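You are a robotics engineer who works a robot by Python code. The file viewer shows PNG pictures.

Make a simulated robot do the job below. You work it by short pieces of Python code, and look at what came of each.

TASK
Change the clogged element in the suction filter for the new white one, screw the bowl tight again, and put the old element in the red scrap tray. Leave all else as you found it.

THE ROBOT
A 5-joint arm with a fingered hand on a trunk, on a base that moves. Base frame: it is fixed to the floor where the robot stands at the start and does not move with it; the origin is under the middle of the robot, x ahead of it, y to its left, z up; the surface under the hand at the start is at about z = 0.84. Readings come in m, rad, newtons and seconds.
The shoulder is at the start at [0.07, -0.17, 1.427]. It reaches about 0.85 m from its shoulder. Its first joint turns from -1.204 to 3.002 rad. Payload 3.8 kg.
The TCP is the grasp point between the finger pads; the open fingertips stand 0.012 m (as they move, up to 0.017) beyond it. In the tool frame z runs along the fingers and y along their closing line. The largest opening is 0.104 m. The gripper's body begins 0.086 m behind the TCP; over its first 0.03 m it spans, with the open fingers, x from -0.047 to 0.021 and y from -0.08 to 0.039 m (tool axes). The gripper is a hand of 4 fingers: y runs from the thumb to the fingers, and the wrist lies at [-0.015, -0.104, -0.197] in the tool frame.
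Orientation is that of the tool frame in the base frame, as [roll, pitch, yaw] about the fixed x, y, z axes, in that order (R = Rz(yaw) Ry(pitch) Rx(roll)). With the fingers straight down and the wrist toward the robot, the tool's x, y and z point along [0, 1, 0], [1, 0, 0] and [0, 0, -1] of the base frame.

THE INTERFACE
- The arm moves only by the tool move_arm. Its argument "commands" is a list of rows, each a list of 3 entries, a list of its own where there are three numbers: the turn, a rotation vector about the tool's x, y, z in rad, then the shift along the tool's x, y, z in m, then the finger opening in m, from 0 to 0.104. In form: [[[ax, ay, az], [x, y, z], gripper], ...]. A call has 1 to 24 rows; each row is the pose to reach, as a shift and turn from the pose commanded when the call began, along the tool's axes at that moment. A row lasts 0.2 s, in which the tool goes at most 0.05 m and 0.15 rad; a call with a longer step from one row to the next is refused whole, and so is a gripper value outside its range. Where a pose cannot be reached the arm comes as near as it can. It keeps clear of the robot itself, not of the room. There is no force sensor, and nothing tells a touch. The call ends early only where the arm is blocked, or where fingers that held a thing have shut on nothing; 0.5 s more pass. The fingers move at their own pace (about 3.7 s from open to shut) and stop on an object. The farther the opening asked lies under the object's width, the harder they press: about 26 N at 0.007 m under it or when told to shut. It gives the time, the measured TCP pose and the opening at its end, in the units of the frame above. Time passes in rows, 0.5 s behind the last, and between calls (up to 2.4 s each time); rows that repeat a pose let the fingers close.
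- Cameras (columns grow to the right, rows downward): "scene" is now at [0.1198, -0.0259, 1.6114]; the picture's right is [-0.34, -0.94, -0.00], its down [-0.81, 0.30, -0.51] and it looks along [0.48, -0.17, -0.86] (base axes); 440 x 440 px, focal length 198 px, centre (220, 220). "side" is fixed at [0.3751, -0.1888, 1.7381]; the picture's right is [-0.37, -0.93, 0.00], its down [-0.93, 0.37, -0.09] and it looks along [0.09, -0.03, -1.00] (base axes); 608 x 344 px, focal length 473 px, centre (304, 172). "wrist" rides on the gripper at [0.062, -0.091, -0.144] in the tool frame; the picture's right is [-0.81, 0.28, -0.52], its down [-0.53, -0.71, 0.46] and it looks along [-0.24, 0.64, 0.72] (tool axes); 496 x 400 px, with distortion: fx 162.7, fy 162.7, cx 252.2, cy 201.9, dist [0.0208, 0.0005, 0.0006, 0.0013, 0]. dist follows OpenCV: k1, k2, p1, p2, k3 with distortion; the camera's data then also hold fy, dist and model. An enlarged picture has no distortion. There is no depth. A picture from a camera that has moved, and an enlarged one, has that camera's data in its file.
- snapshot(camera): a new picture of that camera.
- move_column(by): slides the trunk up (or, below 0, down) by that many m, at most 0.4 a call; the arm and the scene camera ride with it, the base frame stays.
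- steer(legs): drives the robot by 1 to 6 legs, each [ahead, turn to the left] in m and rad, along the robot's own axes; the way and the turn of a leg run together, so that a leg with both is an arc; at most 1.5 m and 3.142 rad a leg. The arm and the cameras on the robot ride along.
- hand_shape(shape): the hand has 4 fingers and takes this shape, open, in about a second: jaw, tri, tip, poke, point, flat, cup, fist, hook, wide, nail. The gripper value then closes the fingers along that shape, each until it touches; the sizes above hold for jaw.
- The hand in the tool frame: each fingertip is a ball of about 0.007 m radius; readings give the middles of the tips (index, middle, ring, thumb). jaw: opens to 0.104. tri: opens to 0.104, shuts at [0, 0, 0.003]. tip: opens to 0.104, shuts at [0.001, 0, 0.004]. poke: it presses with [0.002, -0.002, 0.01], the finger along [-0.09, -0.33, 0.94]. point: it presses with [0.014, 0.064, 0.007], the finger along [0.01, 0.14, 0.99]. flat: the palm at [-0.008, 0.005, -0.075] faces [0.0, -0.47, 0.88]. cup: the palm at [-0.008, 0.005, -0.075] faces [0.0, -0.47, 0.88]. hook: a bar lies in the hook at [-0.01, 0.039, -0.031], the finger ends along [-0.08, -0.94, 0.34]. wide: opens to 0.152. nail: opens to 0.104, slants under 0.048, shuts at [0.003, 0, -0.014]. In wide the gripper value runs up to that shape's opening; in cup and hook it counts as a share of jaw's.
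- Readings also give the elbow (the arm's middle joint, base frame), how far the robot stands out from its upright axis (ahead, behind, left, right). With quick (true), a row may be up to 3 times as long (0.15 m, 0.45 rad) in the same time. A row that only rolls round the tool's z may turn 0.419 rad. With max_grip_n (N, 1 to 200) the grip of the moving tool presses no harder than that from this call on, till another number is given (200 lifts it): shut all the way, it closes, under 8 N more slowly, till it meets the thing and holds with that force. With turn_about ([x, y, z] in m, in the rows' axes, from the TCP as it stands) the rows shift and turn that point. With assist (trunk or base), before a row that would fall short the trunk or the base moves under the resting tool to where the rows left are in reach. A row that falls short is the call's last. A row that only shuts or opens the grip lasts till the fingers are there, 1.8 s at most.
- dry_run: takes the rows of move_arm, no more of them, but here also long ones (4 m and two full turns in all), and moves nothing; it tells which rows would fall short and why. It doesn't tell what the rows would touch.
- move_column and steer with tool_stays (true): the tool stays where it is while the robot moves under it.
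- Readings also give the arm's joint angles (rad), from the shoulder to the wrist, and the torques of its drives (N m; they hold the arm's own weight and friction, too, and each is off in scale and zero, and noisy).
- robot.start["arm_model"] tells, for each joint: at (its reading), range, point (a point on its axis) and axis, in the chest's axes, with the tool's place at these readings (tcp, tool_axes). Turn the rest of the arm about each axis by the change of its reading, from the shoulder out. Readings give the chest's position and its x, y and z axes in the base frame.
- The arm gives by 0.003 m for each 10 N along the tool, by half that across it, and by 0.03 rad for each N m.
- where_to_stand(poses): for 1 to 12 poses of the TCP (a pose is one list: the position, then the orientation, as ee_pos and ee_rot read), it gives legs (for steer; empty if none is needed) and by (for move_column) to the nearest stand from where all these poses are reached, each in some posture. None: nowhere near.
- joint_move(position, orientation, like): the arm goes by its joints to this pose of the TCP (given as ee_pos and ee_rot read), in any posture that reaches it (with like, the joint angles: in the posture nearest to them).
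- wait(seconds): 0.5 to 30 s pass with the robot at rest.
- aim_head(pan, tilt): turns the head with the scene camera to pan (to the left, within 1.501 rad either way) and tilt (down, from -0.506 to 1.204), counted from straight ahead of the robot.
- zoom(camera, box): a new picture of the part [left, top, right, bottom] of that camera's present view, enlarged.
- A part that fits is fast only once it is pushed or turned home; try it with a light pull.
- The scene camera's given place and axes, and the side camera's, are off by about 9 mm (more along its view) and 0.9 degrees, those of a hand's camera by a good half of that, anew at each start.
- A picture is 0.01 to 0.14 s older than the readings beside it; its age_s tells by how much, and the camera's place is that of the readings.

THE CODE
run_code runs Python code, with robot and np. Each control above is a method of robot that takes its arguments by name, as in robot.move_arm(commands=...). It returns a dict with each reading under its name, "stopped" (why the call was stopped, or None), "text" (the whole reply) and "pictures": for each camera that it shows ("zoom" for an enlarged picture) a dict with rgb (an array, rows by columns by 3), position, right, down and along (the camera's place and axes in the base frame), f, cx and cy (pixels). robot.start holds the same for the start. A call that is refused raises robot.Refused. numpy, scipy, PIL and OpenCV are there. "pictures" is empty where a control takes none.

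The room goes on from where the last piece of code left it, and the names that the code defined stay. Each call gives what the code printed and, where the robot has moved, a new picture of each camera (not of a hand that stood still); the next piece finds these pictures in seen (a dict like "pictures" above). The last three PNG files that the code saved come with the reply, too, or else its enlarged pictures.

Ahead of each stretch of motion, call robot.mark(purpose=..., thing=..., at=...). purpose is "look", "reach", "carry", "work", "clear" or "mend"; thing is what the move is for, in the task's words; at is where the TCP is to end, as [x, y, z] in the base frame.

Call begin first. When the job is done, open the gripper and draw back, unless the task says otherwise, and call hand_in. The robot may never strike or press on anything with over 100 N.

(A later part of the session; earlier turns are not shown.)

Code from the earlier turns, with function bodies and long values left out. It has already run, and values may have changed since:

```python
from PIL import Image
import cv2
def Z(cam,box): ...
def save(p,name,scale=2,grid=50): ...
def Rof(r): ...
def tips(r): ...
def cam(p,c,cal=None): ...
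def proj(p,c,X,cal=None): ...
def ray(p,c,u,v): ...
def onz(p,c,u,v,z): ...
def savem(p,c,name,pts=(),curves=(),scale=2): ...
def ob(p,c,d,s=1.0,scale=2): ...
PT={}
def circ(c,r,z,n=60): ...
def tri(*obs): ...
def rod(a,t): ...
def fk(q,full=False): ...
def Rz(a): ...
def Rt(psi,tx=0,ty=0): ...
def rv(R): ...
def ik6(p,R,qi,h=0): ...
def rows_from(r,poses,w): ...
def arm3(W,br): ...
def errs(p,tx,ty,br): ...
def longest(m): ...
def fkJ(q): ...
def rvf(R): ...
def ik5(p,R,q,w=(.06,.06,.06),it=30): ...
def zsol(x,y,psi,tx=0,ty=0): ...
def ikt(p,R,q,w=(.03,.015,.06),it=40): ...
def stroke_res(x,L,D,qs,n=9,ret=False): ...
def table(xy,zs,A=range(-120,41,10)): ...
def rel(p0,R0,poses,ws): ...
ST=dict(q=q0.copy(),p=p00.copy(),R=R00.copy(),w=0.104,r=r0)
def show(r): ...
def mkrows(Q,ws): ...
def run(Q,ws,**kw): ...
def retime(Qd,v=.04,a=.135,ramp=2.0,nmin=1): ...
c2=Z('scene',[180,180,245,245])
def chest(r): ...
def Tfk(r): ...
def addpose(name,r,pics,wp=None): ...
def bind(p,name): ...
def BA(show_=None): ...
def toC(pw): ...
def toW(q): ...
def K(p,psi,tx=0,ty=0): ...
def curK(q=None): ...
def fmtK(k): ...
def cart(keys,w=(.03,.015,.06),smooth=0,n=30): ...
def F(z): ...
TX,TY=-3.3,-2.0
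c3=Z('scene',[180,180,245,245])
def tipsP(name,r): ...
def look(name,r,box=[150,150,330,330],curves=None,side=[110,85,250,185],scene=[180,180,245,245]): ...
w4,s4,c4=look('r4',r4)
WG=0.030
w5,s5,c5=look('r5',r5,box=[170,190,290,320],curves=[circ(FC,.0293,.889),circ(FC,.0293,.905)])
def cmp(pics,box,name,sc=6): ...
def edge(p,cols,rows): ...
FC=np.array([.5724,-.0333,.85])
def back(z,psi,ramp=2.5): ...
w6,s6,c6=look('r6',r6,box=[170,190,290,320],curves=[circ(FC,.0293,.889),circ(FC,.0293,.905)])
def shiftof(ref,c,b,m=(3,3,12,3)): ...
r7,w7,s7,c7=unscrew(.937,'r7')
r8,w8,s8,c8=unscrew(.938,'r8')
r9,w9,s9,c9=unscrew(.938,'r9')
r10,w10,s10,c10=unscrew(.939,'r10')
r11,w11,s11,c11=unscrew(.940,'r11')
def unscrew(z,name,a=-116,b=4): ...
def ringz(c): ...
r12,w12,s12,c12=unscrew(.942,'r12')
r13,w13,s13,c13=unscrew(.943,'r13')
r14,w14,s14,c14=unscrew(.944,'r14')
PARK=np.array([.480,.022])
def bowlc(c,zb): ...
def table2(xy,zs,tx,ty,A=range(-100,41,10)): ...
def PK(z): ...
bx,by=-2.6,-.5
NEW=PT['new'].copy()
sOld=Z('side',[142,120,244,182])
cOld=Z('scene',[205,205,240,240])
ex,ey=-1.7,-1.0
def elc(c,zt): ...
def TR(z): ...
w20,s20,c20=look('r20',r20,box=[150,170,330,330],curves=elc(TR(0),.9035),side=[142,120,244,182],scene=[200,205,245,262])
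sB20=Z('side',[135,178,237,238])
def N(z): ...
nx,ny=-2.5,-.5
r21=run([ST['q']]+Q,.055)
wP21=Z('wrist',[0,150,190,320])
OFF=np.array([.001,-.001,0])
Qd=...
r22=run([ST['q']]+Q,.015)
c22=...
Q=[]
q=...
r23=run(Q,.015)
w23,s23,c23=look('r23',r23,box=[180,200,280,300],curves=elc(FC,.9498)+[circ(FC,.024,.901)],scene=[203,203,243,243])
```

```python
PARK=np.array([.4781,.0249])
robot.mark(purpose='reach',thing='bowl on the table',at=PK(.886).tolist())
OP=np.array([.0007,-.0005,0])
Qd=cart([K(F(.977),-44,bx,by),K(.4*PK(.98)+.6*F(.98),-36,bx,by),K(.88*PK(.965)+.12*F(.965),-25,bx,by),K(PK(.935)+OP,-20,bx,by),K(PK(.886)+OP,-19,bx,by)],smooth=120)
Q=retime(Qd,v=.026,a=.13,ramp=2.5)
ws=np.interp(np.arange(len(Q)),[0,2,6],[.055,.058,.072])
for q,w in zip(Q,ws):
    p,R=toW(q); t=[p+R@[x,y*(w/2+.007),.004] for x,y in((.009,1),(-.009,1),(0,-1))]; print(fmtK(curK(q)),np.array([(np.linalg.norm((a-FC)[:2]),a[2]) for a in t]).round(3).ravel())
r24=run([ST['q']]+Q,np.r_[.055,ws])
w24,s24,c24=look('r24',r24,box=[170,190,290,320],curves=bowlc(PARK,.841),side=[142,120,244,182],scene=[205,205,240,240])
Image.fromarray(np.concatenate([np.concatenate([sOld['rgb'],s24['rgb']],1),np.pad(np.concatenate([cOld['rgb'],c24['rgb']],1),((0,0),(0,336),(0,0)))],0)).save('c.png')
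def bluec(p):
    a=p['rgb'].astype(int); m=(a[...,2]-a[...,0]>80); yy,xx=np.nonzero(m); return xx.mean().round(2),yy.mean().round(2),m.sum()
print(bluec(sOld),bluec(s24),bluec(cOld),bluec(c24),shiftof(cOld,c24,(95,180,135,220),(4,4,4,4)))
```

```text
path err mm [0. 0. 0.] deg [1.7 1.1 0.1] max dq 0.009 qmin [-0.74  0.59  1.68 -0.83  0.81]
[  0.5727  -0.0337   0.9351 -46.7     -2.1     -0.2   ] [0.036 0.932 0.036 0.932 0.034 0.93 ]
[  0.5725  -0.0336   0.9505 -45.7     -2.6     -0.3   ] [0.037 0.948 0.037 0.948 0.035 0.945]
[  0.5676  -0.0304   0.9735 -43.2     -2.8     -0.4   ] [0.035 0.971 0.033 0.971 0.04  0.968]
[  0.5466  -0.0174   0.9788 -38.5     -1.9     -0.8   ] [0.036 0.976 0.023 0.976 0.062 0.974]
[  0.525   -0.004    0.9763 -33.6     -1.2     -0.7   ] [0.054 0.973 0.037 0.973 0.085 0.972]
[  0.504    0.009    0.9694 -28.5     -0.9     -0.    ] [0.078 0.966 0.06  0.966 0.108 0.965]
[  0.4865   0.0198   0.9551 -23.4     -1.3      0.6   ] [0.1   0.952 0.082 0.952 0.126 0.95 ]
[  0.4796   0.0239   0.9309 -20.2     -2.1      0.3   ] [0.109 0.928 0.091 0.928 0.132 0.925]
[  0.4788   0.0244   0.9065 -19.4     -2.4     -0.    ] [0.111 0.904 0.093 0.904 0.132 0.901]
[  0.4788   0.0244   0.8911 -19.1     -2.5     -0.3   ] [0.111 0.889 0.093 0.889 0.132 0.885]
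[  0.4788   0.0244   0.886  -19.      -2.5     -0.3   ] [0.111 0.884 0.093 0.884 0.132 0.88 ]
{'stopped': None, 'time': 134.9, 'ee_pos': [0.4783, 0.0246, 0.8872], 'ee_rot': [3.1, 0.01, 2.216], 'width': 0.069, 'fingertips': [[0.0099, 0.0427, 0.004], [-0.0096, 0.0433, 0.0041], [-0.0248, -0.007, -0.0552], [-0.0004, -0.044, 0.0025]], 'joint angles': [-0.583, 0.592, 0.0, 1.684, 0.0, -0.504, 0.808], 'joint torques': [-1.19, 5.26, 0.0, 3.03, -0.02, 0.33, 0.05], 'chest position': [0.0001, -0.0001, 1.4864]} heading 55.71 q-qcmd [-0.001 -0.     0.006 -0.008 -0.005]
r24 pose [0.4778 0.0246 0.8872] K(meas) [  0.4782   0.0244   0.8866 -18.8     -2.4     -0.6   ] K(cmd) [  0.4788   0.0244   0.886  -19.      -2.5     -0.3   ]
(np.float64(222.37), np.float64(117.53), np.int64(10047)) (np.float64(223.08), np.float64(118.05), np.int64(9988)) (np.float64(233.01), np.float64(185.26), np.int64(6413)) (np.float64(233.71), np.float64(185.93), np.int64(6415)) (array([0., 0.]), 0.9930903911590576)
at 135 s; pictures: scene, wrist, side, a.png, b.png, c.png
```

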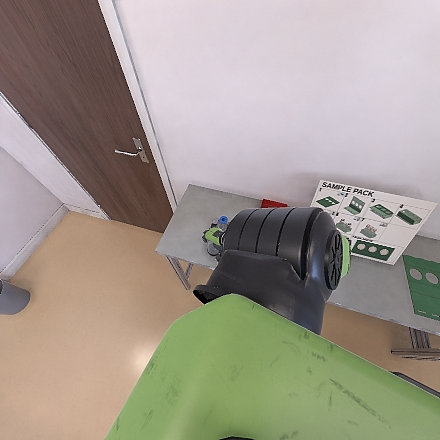

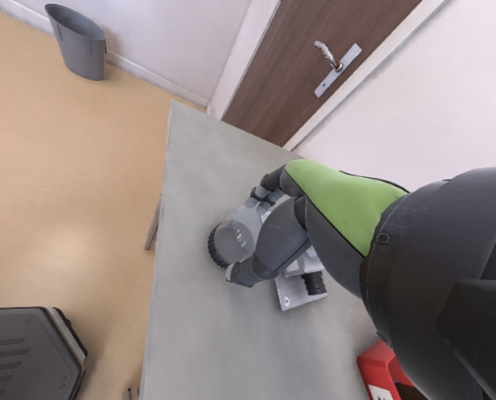

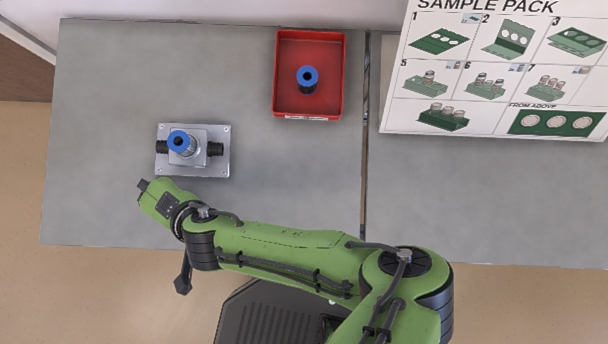

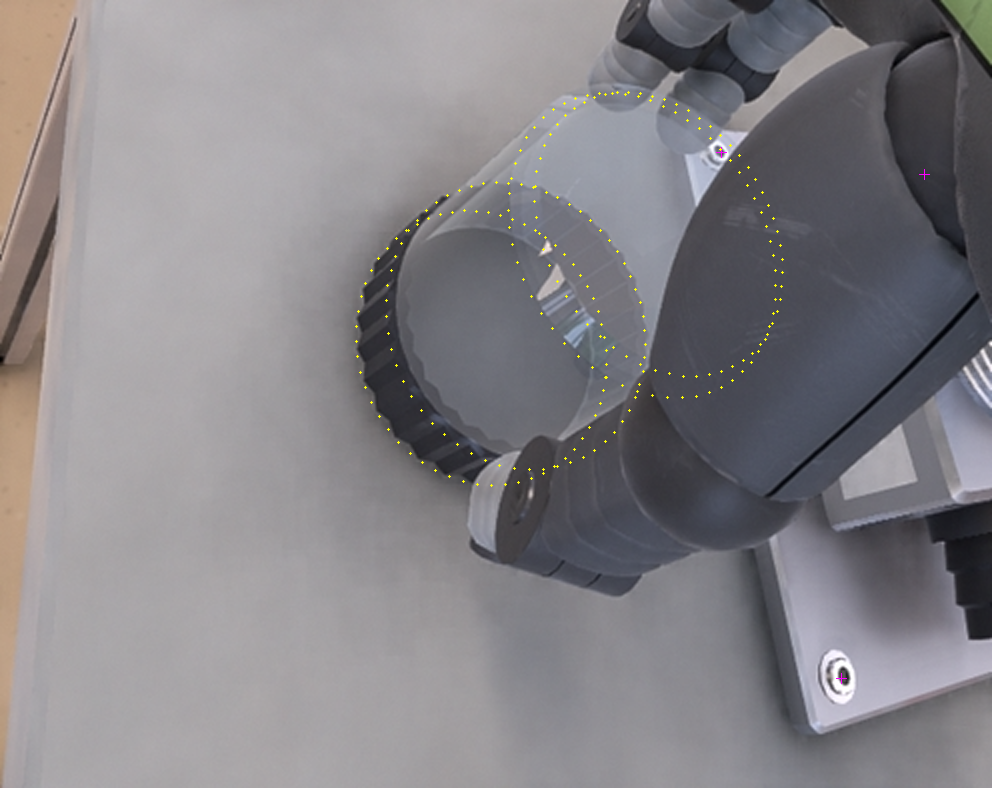

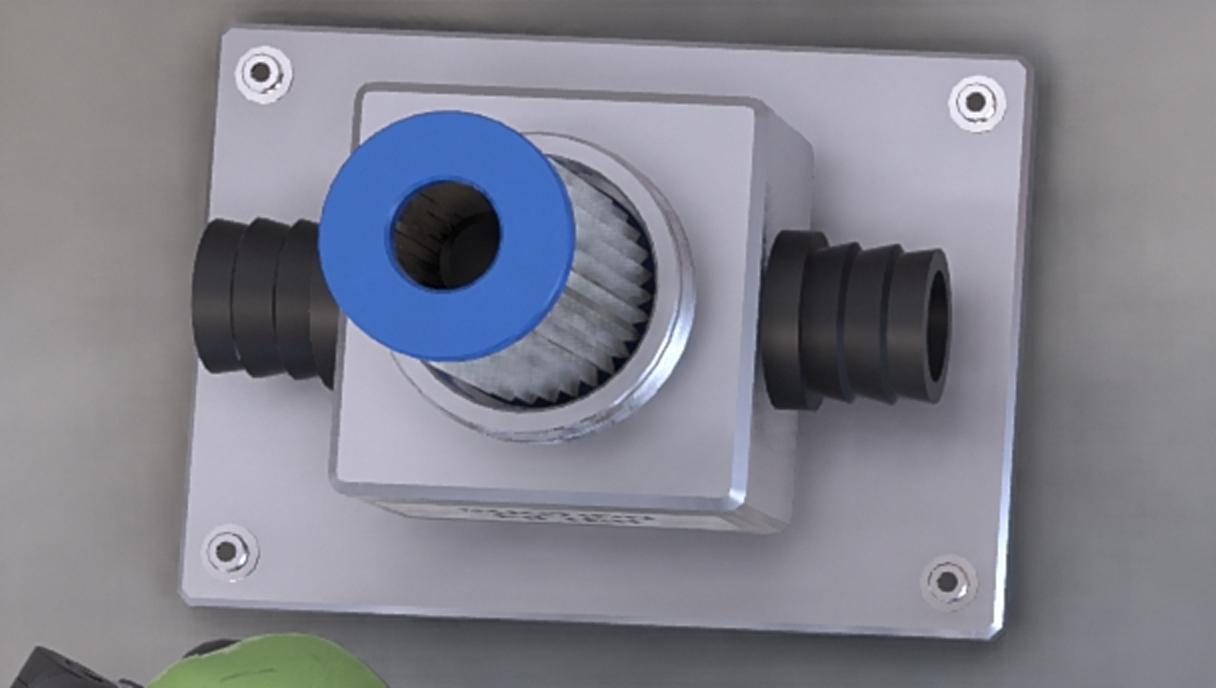

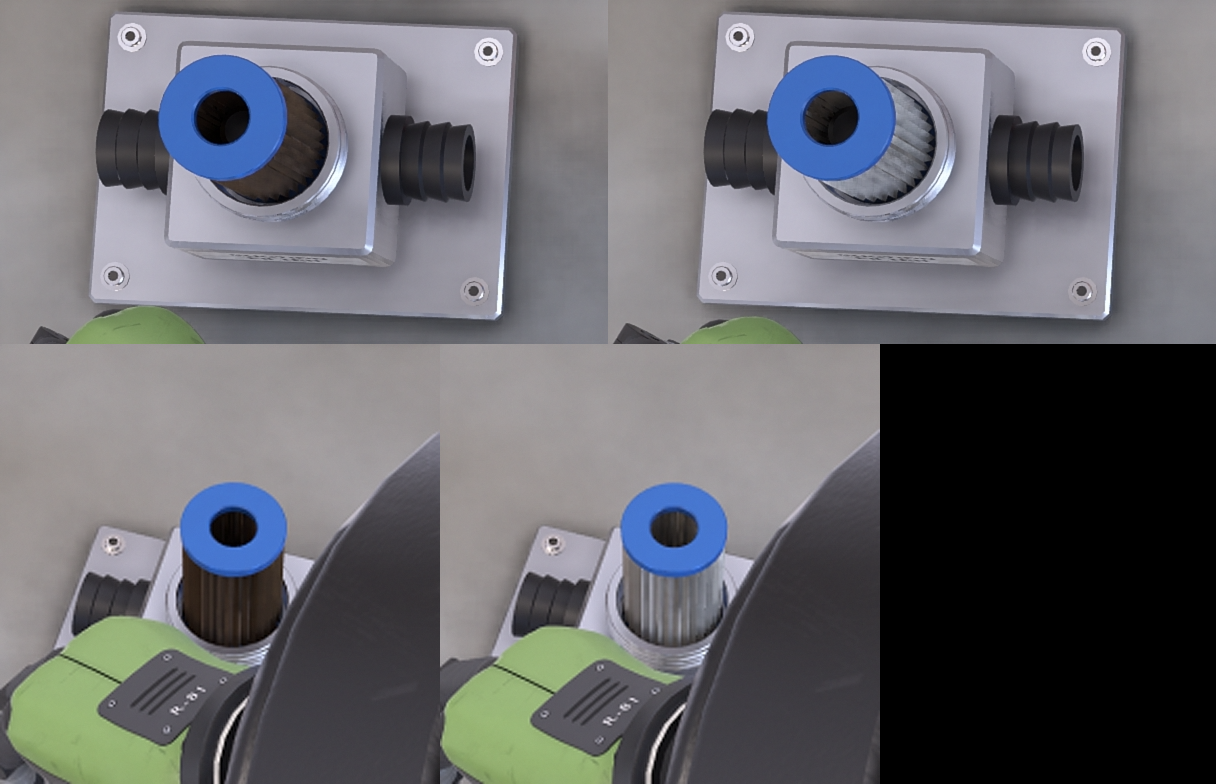

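```python
robot.mark(purpose='carry',thing='bowl back onto the filter head',at=F(.947).tolist())
bx,by=-2.4,-.5
Qd=cart([K(PK(.95),-13,bx,by),K(.9*PK(.998)+.1*F(.998),10,bx,by),K(.5*PK(1.008)+.5*F(1.008),25,bx,by),K(F(1.007),27,bx,by),K(F(1.001),22,bx,by)],smooth=100)
Q=retime(Qd,v=.026,a=.12,ramp=3)
for q in Q: print(fmtK(curK(q)),np.linalg.norm(curK(q)[:2]-FC[:2]).round(3),q.round(2))
rows,_=mkrows([ST['q']]+Q,WG); print(robot.dry_run(commands=rows)['text'])
ok=all(abs(np.degrees(curK(q)[4:])-[bx,by]).max()<6 for q in Q) and all(curK(q)[2]>1.0 for q in Q if np.linalg.norm(curK(q)[:2]-FC[:2])<.07)
if ok:
    r25=run([ST['q']]+Q,WG)
    w25,s25,c25=look('r25',r25,box=[170,190,290,320],curves=bowlc(FC,.956)+[circ(FC,.019,.9498)],scene=[200,198,245,243]); savem(c25,'scene','c.png',[PT['sBL'],PT['sTL']],bowlc(FC,.956)); savem(s25,'side','b.png',[],bowlc(FC,.956)[:2])
```

```text
path err mm [0.2 0.1 0.3] deg [1.9 6.  0.2] max dq 0.027 qmin [-1.    0.59  1.51 -0.57  0.81]
[  0.4788   0.0244   0.8902 -18.6     -2.6     -0.5   ] 0.11 [-0.59  0.6   1.7  -0.5   0.82]
[  0.4786   0.0245   0.9028 -17.4     -2.8     -1.    ] 0.11 [-0.62  0.64  1.75 -0.53  0.83]
[  0.4784   0.0247   0.9237 -15.4     -3.      -1.6   ] 0.11 [-0.66  0.7   1.82 -0.56  0.87]
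[  0.4791   0.0243   0.9489 -11.4     -3.5     -2.2   ] 0.11 [-0.72  0.8   1.9  -0.56  0.92]
[ 0.4815  0.0227  0.9671 -4.7    -4.2    -2.5   ] 0.107 [-0.79  0.92  1.93 -0.48  0.96]
[ 0.4844  0.0209  0.9809  1.8    -4.     -1.8   ] 0.103 [-0.85  1.06  1.94 -0.37  1.02]
[ 0.4889  0.0183  0.9926  8.1    -2.4    -0.5   ] 0.098 [-0.92  1.21  1.92 -0.26  1.1 ]
[ 0.4975  0.0132  0.9995 13.7    -0.5     2.    ] 0.088 [-0.97  1.35  1.86 -0.11  1.18]
[ 0.5101  0.0054  1.0036 19.1    -1.3     5.4   ] 0.073 [-0.99  1.42  1.74  0.11  1.2 ]
[ 0.5303 -0.0072  1.0071 24.7    -2.1     4.6   ] 0.05 [-1.    1.45  1.64  0.26  1.14]
[ 0.5516 -0.0204  1.0073 26.2    -2.3     2.3   ] 0.024 [-0.99  1.45  1.56  0.32  1.1 ]
[ 0.5694 -0.0315  1.0063 26.2    -2.4    -0.1   ] 0.004 [-0.98  1.43  1.51  0.34  1.06]
[ 0.5724 -0.0333  1.0023 23.1    -2.4    -0.5   ] 0.0 [-0.96  1.41  1.52  0.3   1.08]
[ 0.5724 -0.0333  1.001  22.     -2.4    -0.5   ] 0.0 [-0.96  1.4   1.52  0.28  1.09]
every row is in reach
fingertips at the last pose, as now bent (base frame): [[0.572, 0.012, 1.0], [0.59, 0.008, 1.0], [0.594, -0.046, 1.057], [0.563, -0.075, 0.998]]
{'stopped': None, 'time': 138.8, 'ee_pos': [0.5731, -0.0331, 1.0019], 'ee_rot': [3.103, 0.009, 2.93], 'width': 0.0481, 'fingertips': [[0.009, 0.0317, 0.0029], [-0.0079, 0.0322, 0.004], [-0.0251, -0.0051, -0.0662], [-0.0001, -0.0325, 0.003]], 'joint angles': [-0.962, 1.405, 0.0, 1.525, 0.0, 0.283, 1.089], 'joint torques': [2.44, 6.69, -0.14, 0.4, -0.05, 0.24, 0.06], 'chest position': [0.0002, 0.0001, 1.4865]} heading 55.71 q-qcmd [-0.003  0.006  0.001 -0.001  0.002]
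r25 pose [ 0.5723 -0.0332  1.002 ] K(meas) [ 0.5724 -0.0332  1.0014 22.2    -2.2    -0.5   ] K(cmd) [ 0.5724 -0.0333  1.001  22.     -2.4    -0.5   ]
at 139 s; pictures: scene, wrist, side, a.png, c.png, b.png
```

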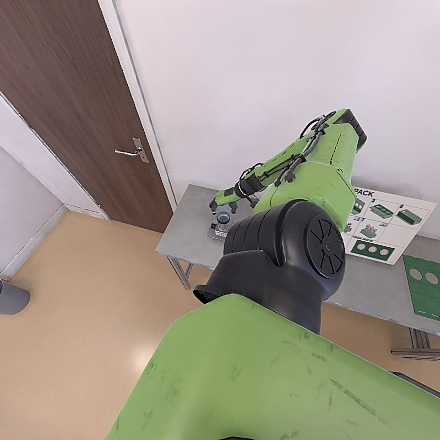

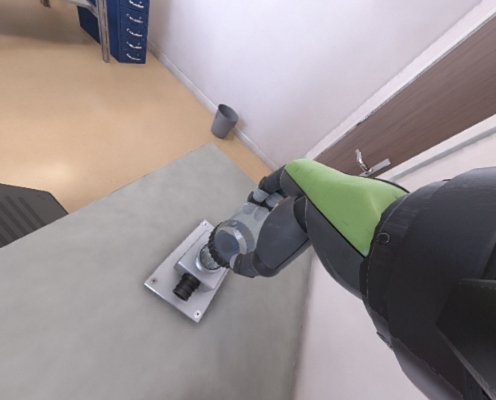

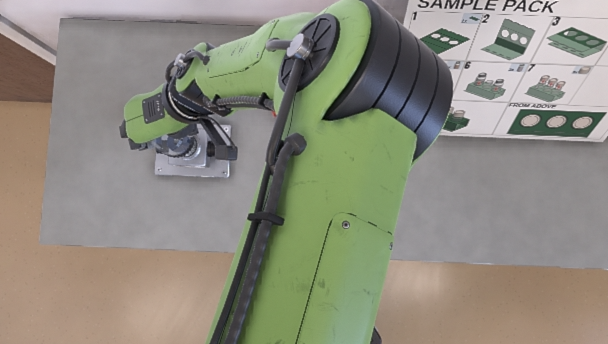

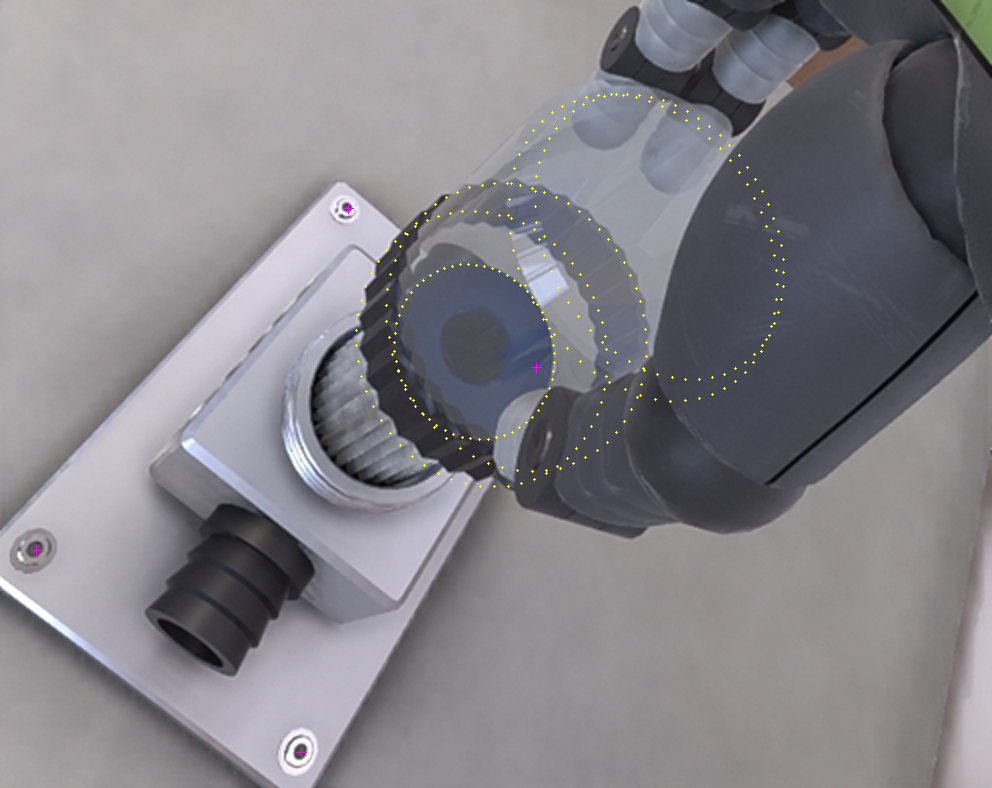

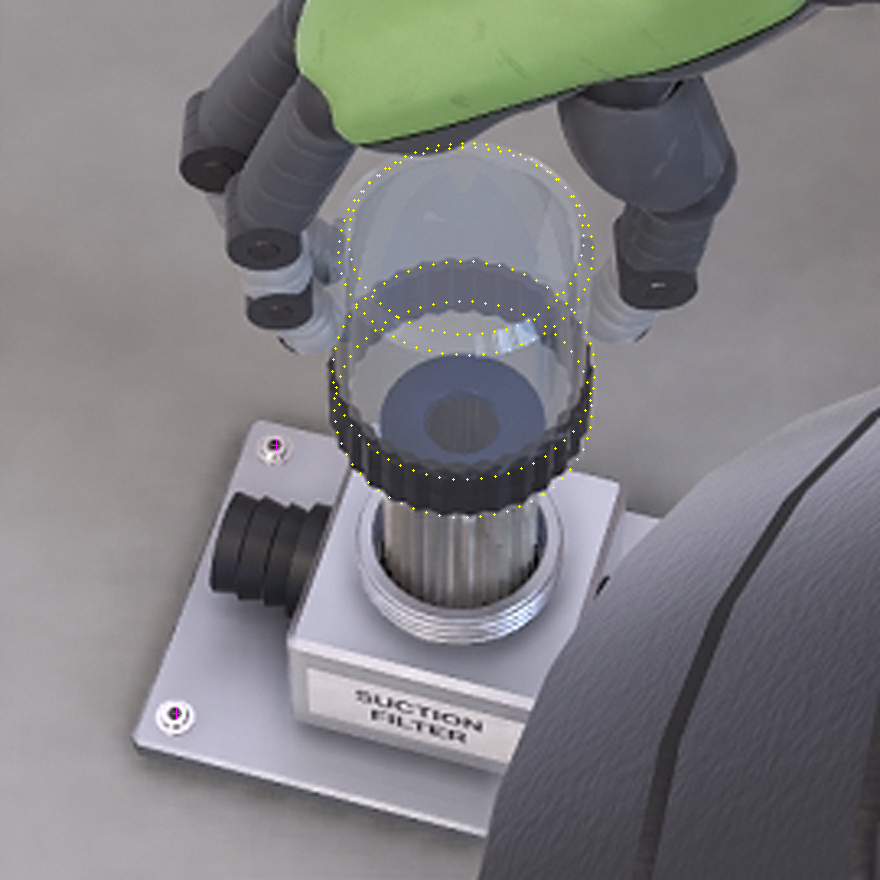

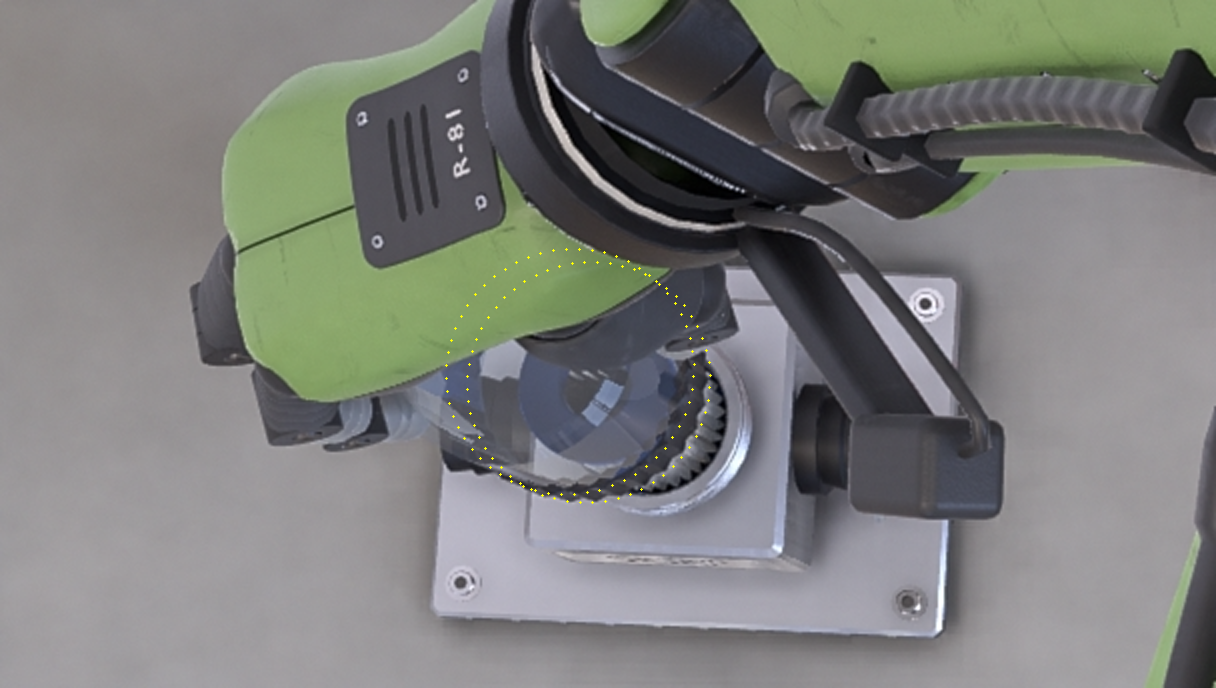

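```python
Q=retime(cart([K(F(.991),13.5,bx,by),K(F(.9805),2.5,bx,by)],smooth=50),v=.02,a=.1,ramp=2)
run(Q,WG)
r26=show(robot.move_column(by=-0.035)); CHP=np.array([0,0,1.451])
w26,s26,c26=look('r26',r26,box=[170,190,290,320],curves=bowlc(FC,.901)); print(ringz(c26)); cmp([c13,c14,c26],[240,260,345,345],'b.png',4)
```

```text
path err mm [0. 0. 0.] deg [0.  0.1 0. ] max dq 0.006 qmin [-0.96  1.26  1.52 -0.02  1.09]
{'stopped': None, 'time': 140.3, 'ee_pos': [0.5711, -0.0341, 0.9808], 'ee_rot': [3.104, 0.011, 2.591], 'width': 0.0482, 'fingertips': [[0.009, 0.0317, 0.0029], [-0.0079, 0.0322, 0.004], [-0.0251, -0.0051, -0.0662], [-0.0001, -0.0325, 0.003]], 'joint angles': [-0.895, 1.264, 0.0, 1.62, 0.0, -0.026, 1.22], 'joint torques': [1.46, 7.02, 0.03, 0.94, -0.03, 0.14, 0.05], 'chest position': [0.0004, -0.0001, 1.4865]} heading 55.71 q-qcmd [-0.006  0.005  0.009 -0.006  0.   ]
{'stopped': None, 'time': 141.2, 'ee_pos': [0.5717, -0.0332, 0.9442], 'ee_rot': [3.104, 0.013, 2.591], 'width': 0.0478, 'fingertips': [[0.009, 0.0317, 0.0029], [-0.0079, 0.0322, 0.004], [-0.0251, -0.0051, -0.0662], [-0.0001, -0.0336, 0.0034]], 'joint angles': [-0.895, 1.265, 0.0, 1.62, 0.0, -0.026, 1.22], 'joint torques': [1.75, 6.88, 0.17, 0.71, -0.04, 0.32, 0.02], 'chest position': [0.0014, -0.0006, 1.4514]} heading 55.71 q-qcmd [-0.006  0.006  0.009 -0.006  0.   ]
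r26 pose [ 0.5713 -0.0336  0.945 ] K(meas) [ 0.5703 -0.0328  0.9458  2.8    -2.1    -0.7   ] K(cmd) [ 0.5724 -0.0333  0.9455  2.5    -2.4    -0.6   ]
(np.float64(11.7), np.float64(-2.625), 0.85, 0.95)
at 141 s; pictures: scene, wrist, side, a.png, c.png, b.png
```

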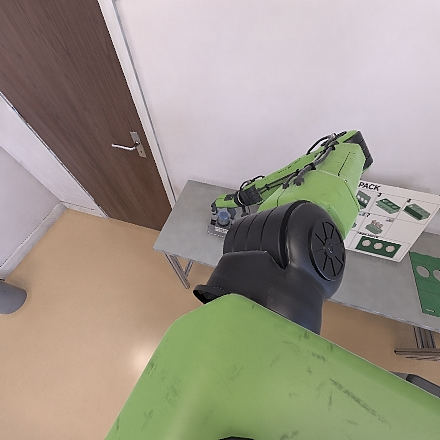

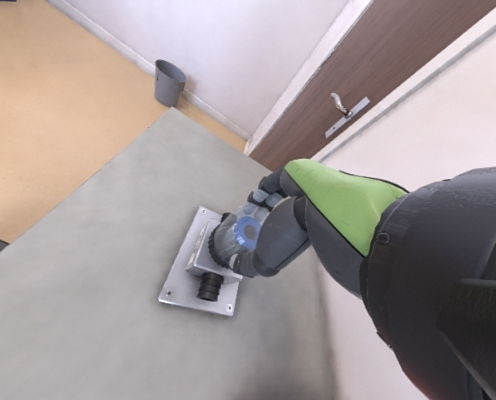

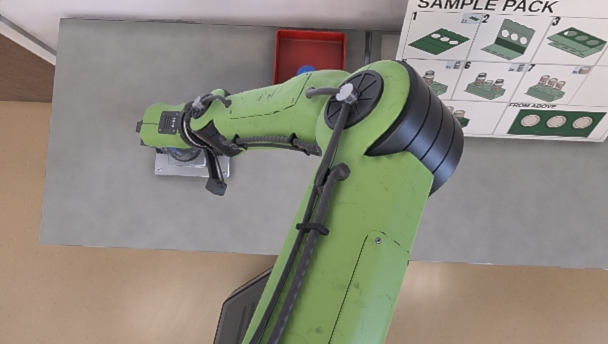

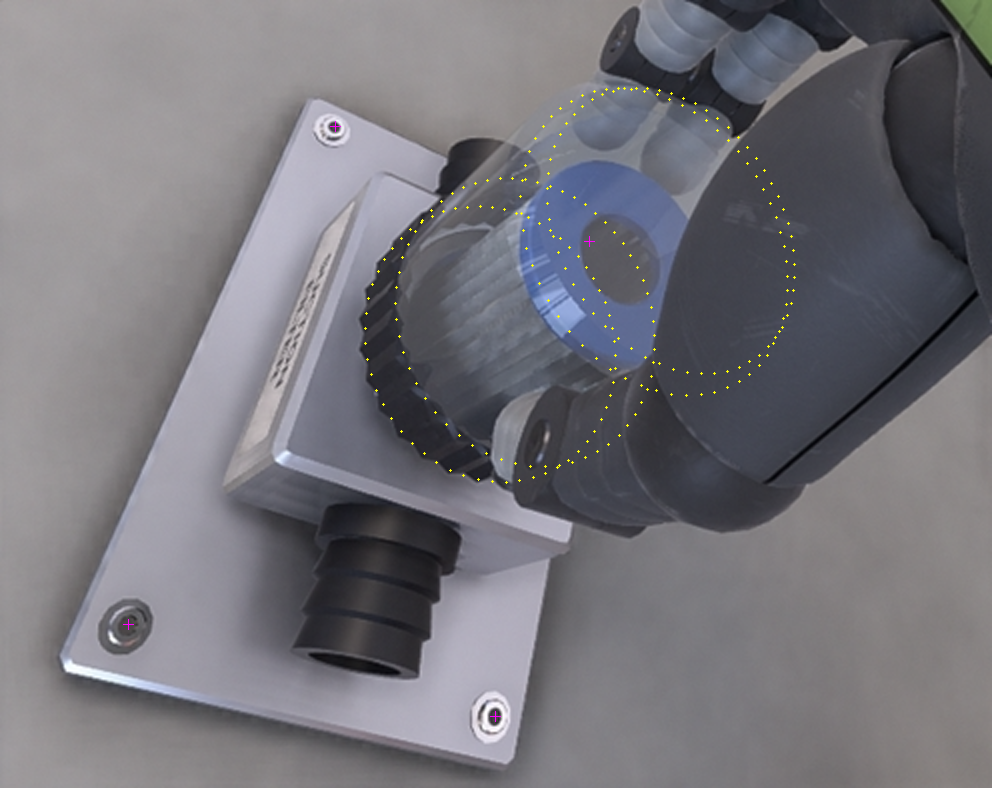

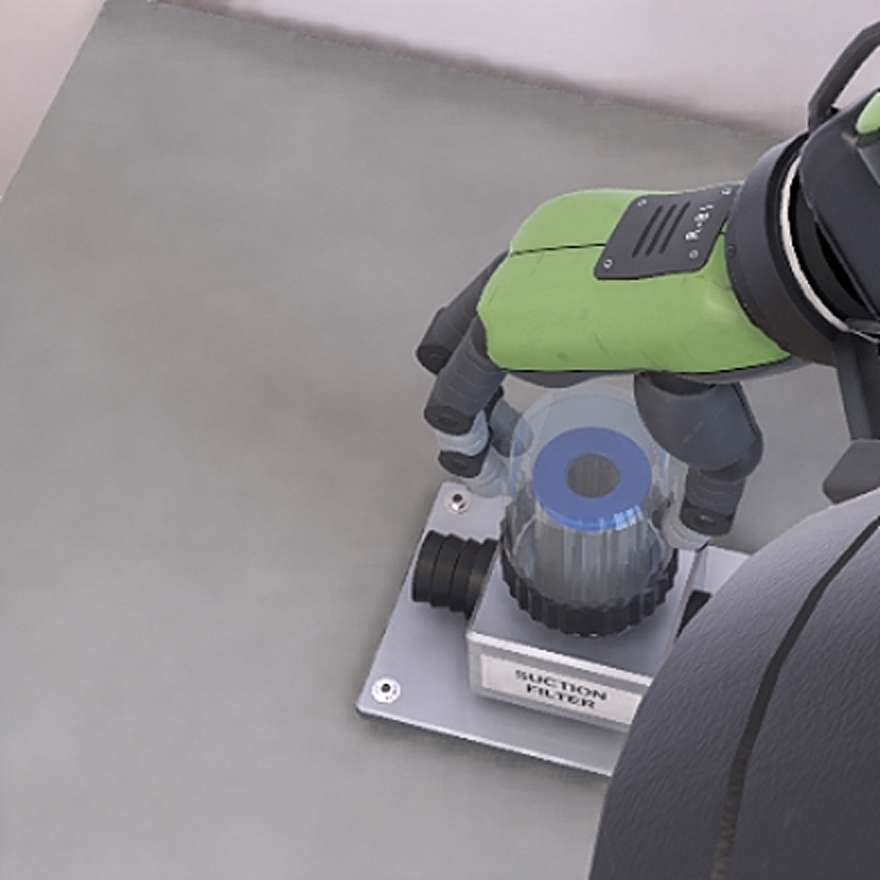

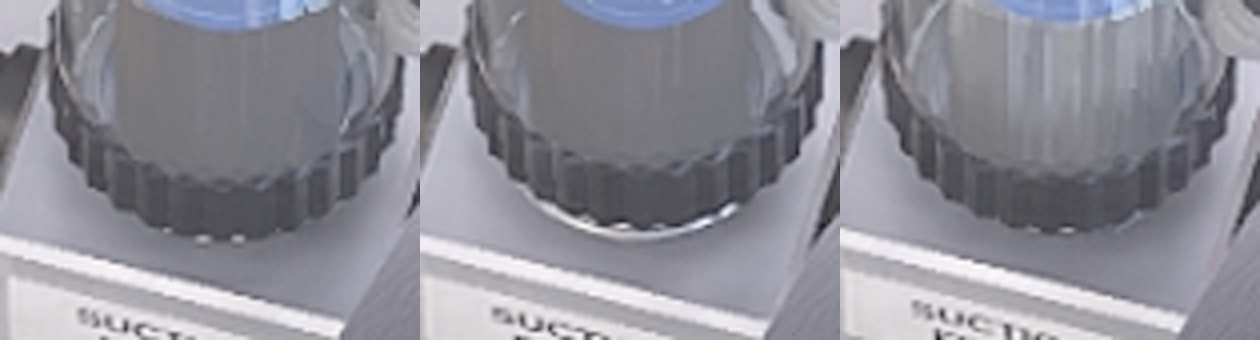

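```python
robot.mark(purpose='work',thing='screw the bowl on',at=F(.942).tolist())
Q=retime(cart([K(F(.943),-18,-2.8,-1),K(F(.942),-117.5,-3.3,-1.5)],n=60),a=.125,ramp=3)
r27=run(Q,WG)
w27,s27,c27=look('r27',r27,box=[170,190,290,320],curves=bowlc(FC,.8995)); cmp([c26,c27],[240,260,345,345],'c.png',4)
```

```text
path err mm [0.1 0.  0.1] deg [1.9 1.  0.1] max dq 0.031 qmin [-0.89  0.65  1.61 -1.85  1.22]
{'stopped': None, 'time': 145.5, 'ee_pos': [0.5708, -0.0324, 0.9422], 'ee_rot': [3.058, 0.015, 0.499], 'width': 0.0489, 'fingertips': [[0.0091, 0.0341, 0.0044], [-0.0099, 0.0335, 0.0038], [-0.0251, -0.0051, -0.0662], [-0.0006, -0.0312, 0.0028]], 'joint angles': [-0.15, 0.642, 0.0, 1.655, 0.0, -1.855, 2.023], 'joint torques': [4.9, 5.88, -0.07, 3.2, 0.0, -0.01, 0.04], 'chest position': [0.0005, -0.0003, 1.452]} heading 55.7 q-qcmd [-0.    -0.003  0.009 -0.004 -0.004]
r27 pose [ 0.5706 -0.0319  0.9429] K(meas) [   0.5703   -0.0308    0.9426 -117.1      -4.7      -0.8   ] K(cmd) [   0.5724   -0.0333    0.942  -117.4      -5.       -0.7   ]
at 146 s; pictures: scene, wrist, side, a.png, b.png, c.png
```

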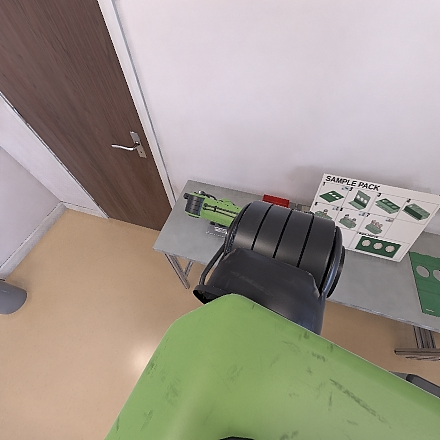

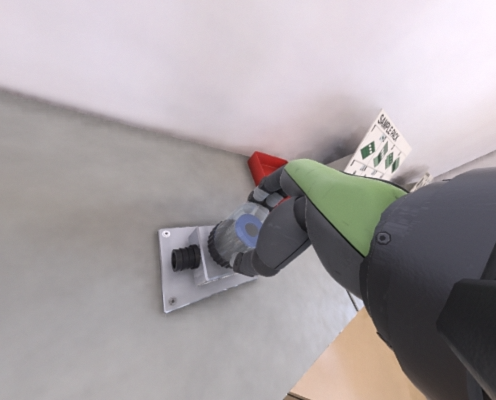

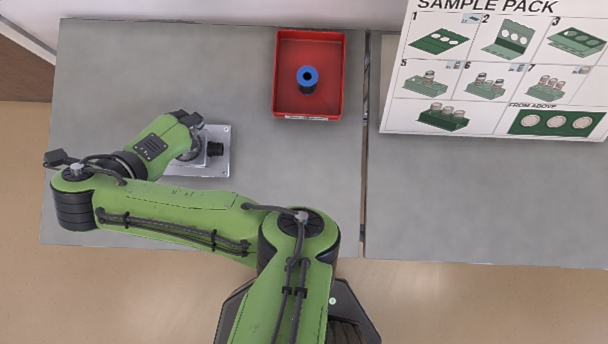

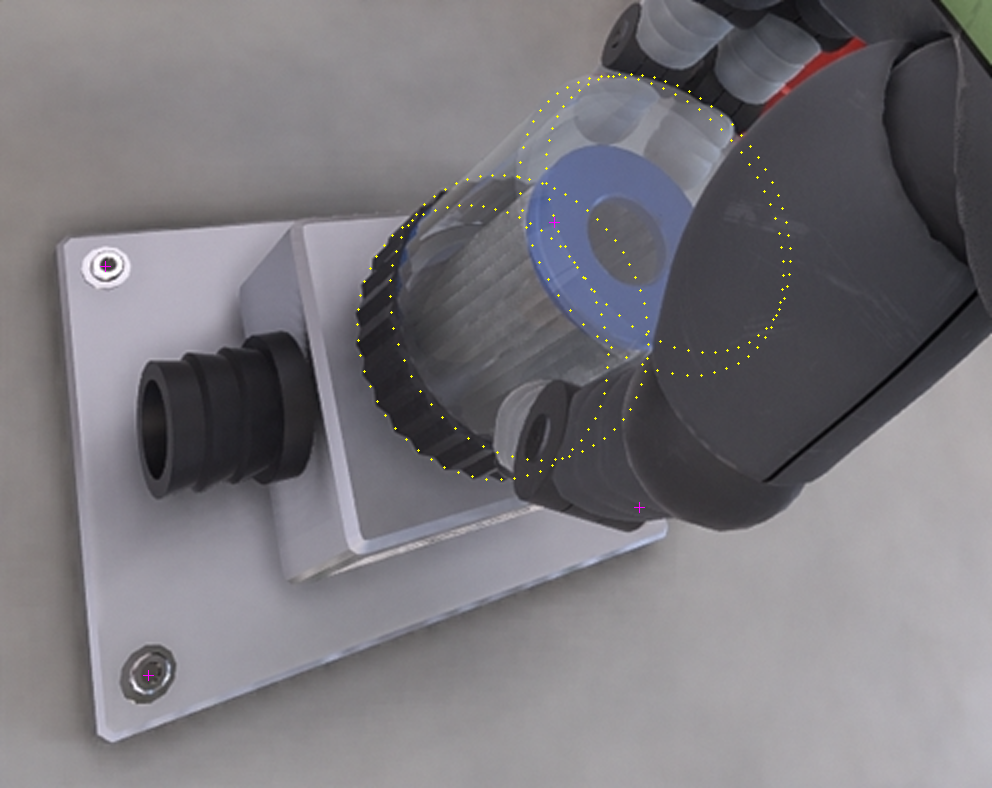

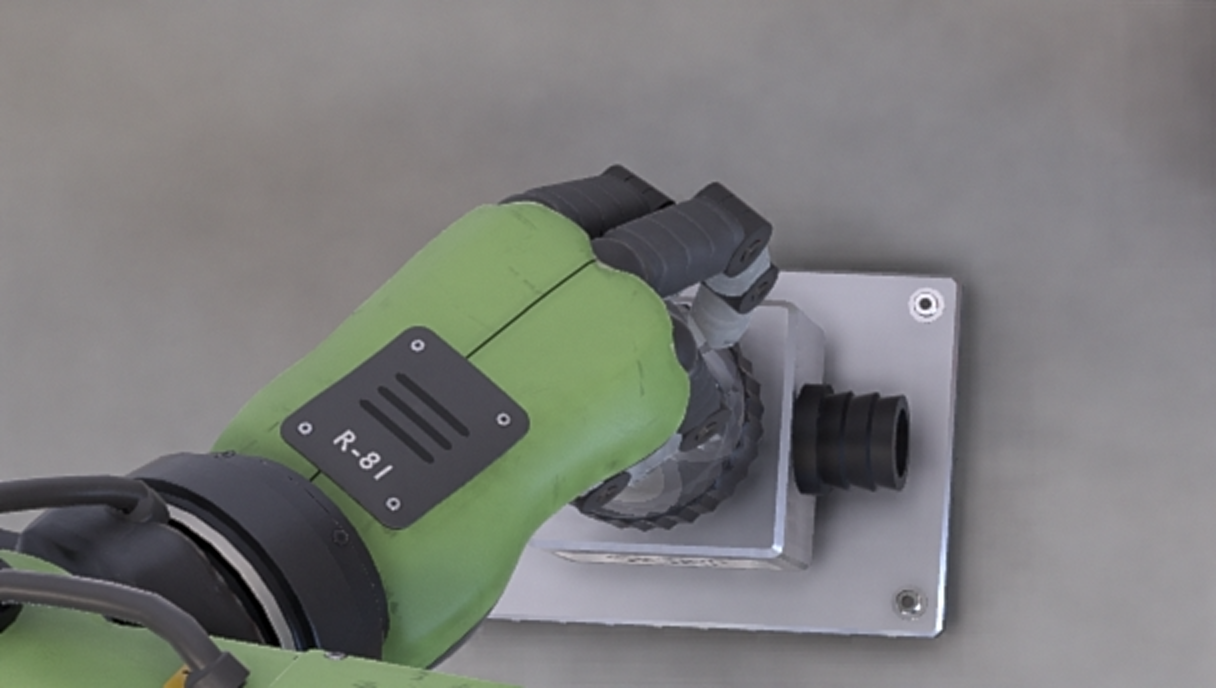

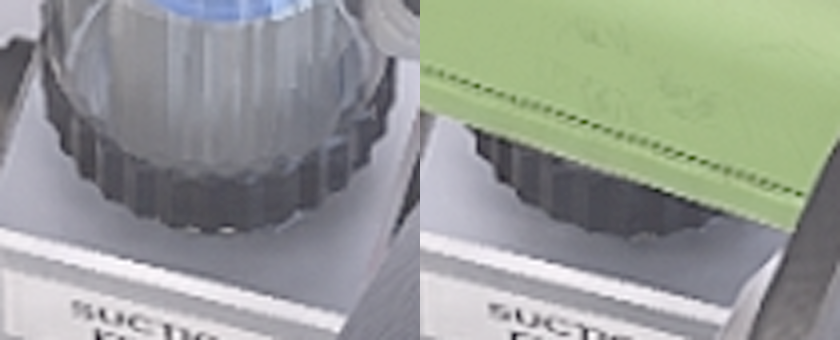

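```python
LOG=[]
def rewind(z,a=1):
    robot.mark(purpose='reach',thing='bowl (new grip for the next stroke)',at=F(z).tolist())
    r=back(z,a); c=Z('scene',[180,180,245,245]); h=ringz(c); print('ring height mm',h); LOG.append((r,c,h)); return h[0]
def screw(z,b=-119,a=.135,**kw):
    robot.mark(purpose='work',thing='screw the bowl on',at=F(z-.002).tolist())
    Q=retime(cart([K(F(z-.002),b,TX,TY)],n=120),a=a,ramp=3)
    return run([ST['q']]+Q,WG,**kw)
rewind(.940); screw(.940,max_grip_n=200)
h=rewind(.939)
if h<10.3: r28=screw(.939)
cmp([c26]+[l[1] for l in LOG],[240,260,345,345],'c.png',4)
```

```text
path err mm [0.1 0.  0.1] deg [2.1 1.  0.1] max dq 0.021 qmin [-0.86  0.65  1.62 -1.85  1.18]
{'stopped': None, 'time': 150.4, 'ee_pos': [0.5721, -0.0343, 0.941], 'ee_rot': [3.09, 0.036, 2.566], 'width': 0.0654, 'fingertips': [[0.0093, 0.0398, 0.0045], [-0.0085, 0.0405, 0.004], [-0.0249, -0.0073, -0.0558], [0.0, -0.0396, 0.0036]], 'joint angles': [-0.867, 1.216, 0.0, 1.625, 0.0, -0.068, 1.176], 'joint torques': [-0.27, 7.84, -0.13, 1.31, -0.02, 0.12, 0.08], 'chest position': [0.0008, 0.0005, 1.4519]} heading 55.71 q-qcmd [-0.004  0.004  0.006 -0.004 -0.003]
ring height mm (np.float64(10.9), np.float64(-2.625), 0.84, 0.95)
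path err mm [0.1 0.  0.1] deg [1.7 0.8 0. ] max dq 0.021 qmin [-0.86  0.64  1.62 -1.86  1.18]
{'stopped': None, 'time': 155.4, 'ee_pos': [0.572, -0.032, 0.939], 'ee_rot': [3.061, 0.02, 0.468], 'width': 0.0441, 'fingertips': [[0.0094, 0.032, 0.0033], [-0.0078, 0.0329, 0.0038], [-0.0249, -0.004, -0.0657], [0.0011, -0.0312, 0.0032]], 'joint angles': [-0.131, 0.634, 0.0, 1.623, 0.0, -1.859, 2.032], 'joint torques': [2.51, 3.31, -0.05, 2.38, -0.04, -0.44, -0.12], 'chest position': [0.0009, 0.0002, 1.452]} heading 55.7 q-qcmd [ 0.    -0.001  0.006 -0.002 -0.001]
path err mm [0.1 0.  0.1] deg [1.9 0.8 0. ] max dq 0.021 qmin [-0.86  0.64  1.62 -1.86  1.17]
{'stopped': None, 'time': 160.3, 'ee_pos': [0.5722, -0.0332, 0.94], 'ee_rot': [3.089, 0.036, 2.568], 'width': 0.0645, 'fingertips': [[0.0088, 0.0396, 0.0038], [-0.0077, 0.0389, 0.0034], [-0.0255, -0.0078, -0.0552], [-0.0001, -0.0414, 0.0032]], 'joint angles': [-0.866, 1.218, 0.0, 1.627, 0.0, -0.07, 1.176], 'joint torques': [0.82, 7.26, -0.02, 0.54, 0.01, 0.22, 0.0], 'chest position': [0.0006, -0.0001, 1.451]} heading 55.71 q-qcmd [-0.008  0.014  0.009 -0.003  0.008]
ring height mm (np.float64(10.1), np.float64(-2.75), 0.82, 0.97)
path err mm [0.1 0.  0.1] deg [1.7 0.8 0. ] max dq 0.021 qmin [-0.86  0.63  1.61 -1.85  1.17]
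{'stopped': None, 'time': 165.1, 'ee_pos': [0.5707, -0.032, 0.9385], 'ee_rot': [3.059, 0.022, 0.473], 'width': 0.0454, 'fingertips': [[0.0101, 0.0335, 0.0038], [-0.0087, 0.0326, 0.004], [-0.0254, -0.0046, -0.0646], [0.0009, -0.0309, 0.0024]], 'joint angles': [-0.133, 0.634, 0.0, 1.628, 0.0, -1.862, 2.028], 'joint torques': [3.69, 3.32, -0.1, 2.73, -0.04, -0.23, -0.07], 'chest position': [0.0012, -0.0002, 1.4497]} heading 55.69 q-qcmd [-0.002 -0.     0.015 -0.008 -0.005]
at 165 s; pictures: scene, wrist, side, c.png
```

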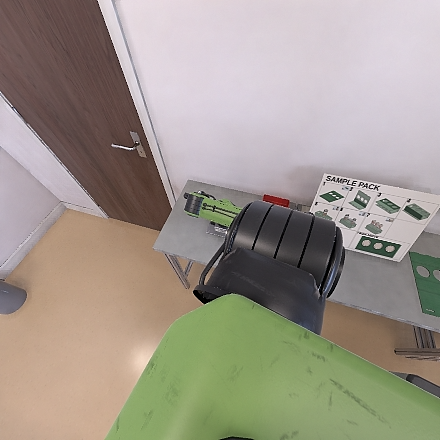

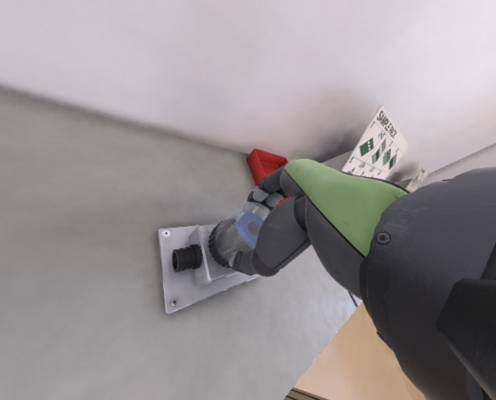

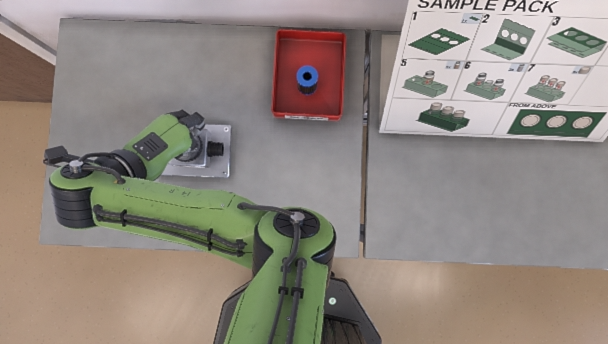

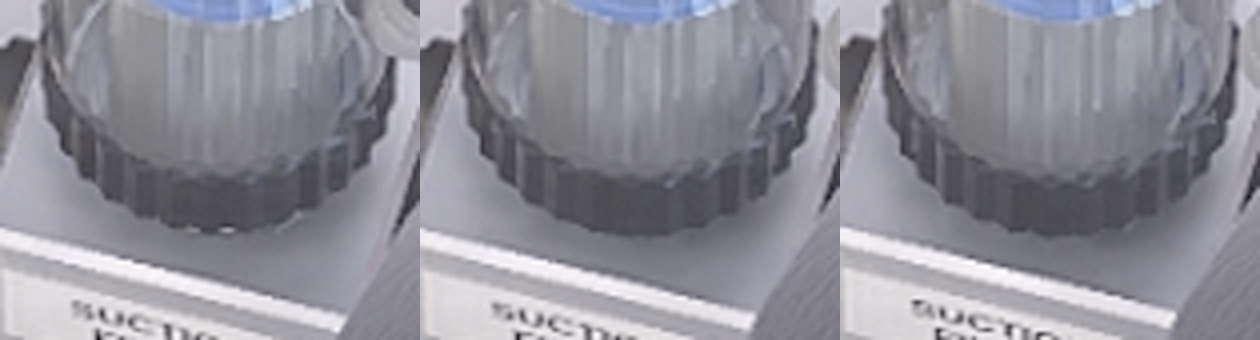

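```python
def ringedge(c):
    b,_=shiftof(c2,c,(232,325,305,362),(5,5,5,5))
    g=c['rgb'].astype(np.float32).mean(2); g=cv2.warpAffine(g,np.array([[1,0,-b[0]],[0,1,-b[1]]]),(440,440),flags=cv2.INTER_CUBIC)
    ys=[]
    for x in range(268,316):
        y1=int(317+(x-240)*.265)-4; col=g[300:y1,x]; d=np.diff(col); i=int(np.argmax(d)); a=np.arange(max(0,i-1),min(len(d),i+2)); w=np.clip(d[a],0,None); ys.append(300+(a*w).sum()/w.sum())
    return np.array(ys)
E0=ringedge(c2)
def ringz(c):
    d=np.sort(E0-ringedge(c))[4:-4]; return (round(float(d.mean()/.78),2),round(float(d.std()),2))
print([ringz(c) for c in (c3,c4,c5,c6,c7,c8,c9,c10,c11,c12,c13)]); print([ringz(c) for c in [c26]+[l[1] for l in LOG]])
rewind(.938); screw(.938); rewind(.937); r29=screw(.937)
cmp([l[1] for l in LOG[-3:]],[240,260,345,345],'c.png',4)
```

```text
[(4.22, 6.75), (4.43, 6.91), (-1.48, 6.34), (-6.62, 9.96), (-9.27, 9.84), (-8.66, 9.96), (-8.69, 9.41), (-7.56, 9.48), (-6.08, 9.35), (-4.95, 9.18), (-5.0, 9.34)]
[(-4.98, 9.38), (-5.98, 9.46), (-6.27, 9.35)]
path err mm [0.1 0.  0.1] deg [1.8 0.7 0. ] max dq 0.02 qmin [-0.85  0.63  1.61 -1.85  1.16]
{'stopped': None, 'time': 169.8, 'ee_pos': [0.572, -0.0355, 0.9389], 'ee_rot': [3.086, 0.044, 2.565], 'width': 0.0639, 'fingertips': [[0.0092, 0.0391, 0.0046], [-0.0082, 0.0398, 0.0034], [-0.0252, -0.0063, -0.0549], [0.0, -0.0406, 0.0032]], 'joint angles': [-0.862, 1.21, 0.0, 1.621, 0.0, -0.07, 1.164], 'joint torques': [0.82, 6.87, -0.06, 1.22, -0.05, 0.14, 0.09], 'chest position': [-0.0012, -0.0002, 1.451]} heading 55.71 q-qcmd [-0.009  0.014  0.003  0.001  0.006]
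ring height mm (-7.27, 9.34)
path err mm [0.1 0.  0.1] deg [1.7 0.8 0. ] max dq 0.02 qmin [-0.85  0.63  1.61 -1.85  1.16]
{'stopped': None, 'time': 174.8, 'ee_pos': [0.5706, -0.0318, 0.9376], 'ee_rot': [3.061, 0.022, 0.469], 'width': 0.0449, 'fingertips': [[0.0081, 0.0323, 0.0041], [-0.009, 0.0321, 0.0035], [-0.0252, -0.0042, -0.0661], [0.0017, -0.0309, 0.0037]], 'joint angles': [-0.131, 0.632, 0.0, 1.625, 0.0, -1.861, 2.03], 'joint torques': [5.38, 4.6, -0.14, 3.75, -0.07, 0.28, 0.06], 'chest position': [-0.0002, -0.0008, 1.45]} heading 55.7 q-qcmd [-0.001 -0.001  0.015 -0.01  -0.002]
path err mm [0.1 0.  0.1] deg [1.6 0.7 0. ] max dq 0.02 qmin [-0.85  0.63  1.61 -1.85  1.15]
{'stopped': None, 'time': 179.3, 'ee_pos': [0.5703, -0.0333, 0.9381], 'ee_rot': [3.08, 0.047, 2.56], 'width': 0.064, 'fingertips': [[0.0074, 0.0396, 0.0045], [-0.0089, 0.0392, 0.0036], [-0.0251, -0.007, -0.0561], [0.0, -0.0402, 0.0029]], 'joint angles': [-0.853, 1.192, 0.0, 1.627, 0.0, -0.082, 1.148], 'joint torques': [-0.46, 7.71, -0.04, 0.97, -0.04, 0.18, 0.06], 'chest position': [-0.0009, -0.0014, 1.4519]} heading 55.71 q-qcmd [-0.004  0.004  0.01  -0.008  0.001]
ring height mm (-7.99, 9.36)
path err mm [0.1 0.  0.1] deg [1.8 0.8 0. ] max dq 0.02 qmin [-0.85  0.63  1.61 -1.85  1.15]
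{'stopped': None, 'time': 184.0, 'ee_pos': [0.5725, -0.0307, 0.9367], 'ee_rot': [3.064, 0.026, 0.472], 'width': 0.0441, 'fingertips': [[0.0099, 0.0313, 0.004], [-0.0079, 0.0328, 0.0037], [-0.0263, -0.0038, -0.0668], [0.0009, -0.0309, 0.0027]], 'joint angles': [-0.127, 0.63, 0.0, 1.611, 0.0, -1.85, 2.023], 'joint torques': [1.72, 3.53, 0.05, 2.09, -0.04, -0.74, -0.13], 'chest position': [0.0004, 0.0003, 1.4512]} heading 55.7 q-qcmd [ 0.003 -0.002  0.005 -0.002 -0.009]
at 184 s; pictures: scene, wrist, side, c.png
```

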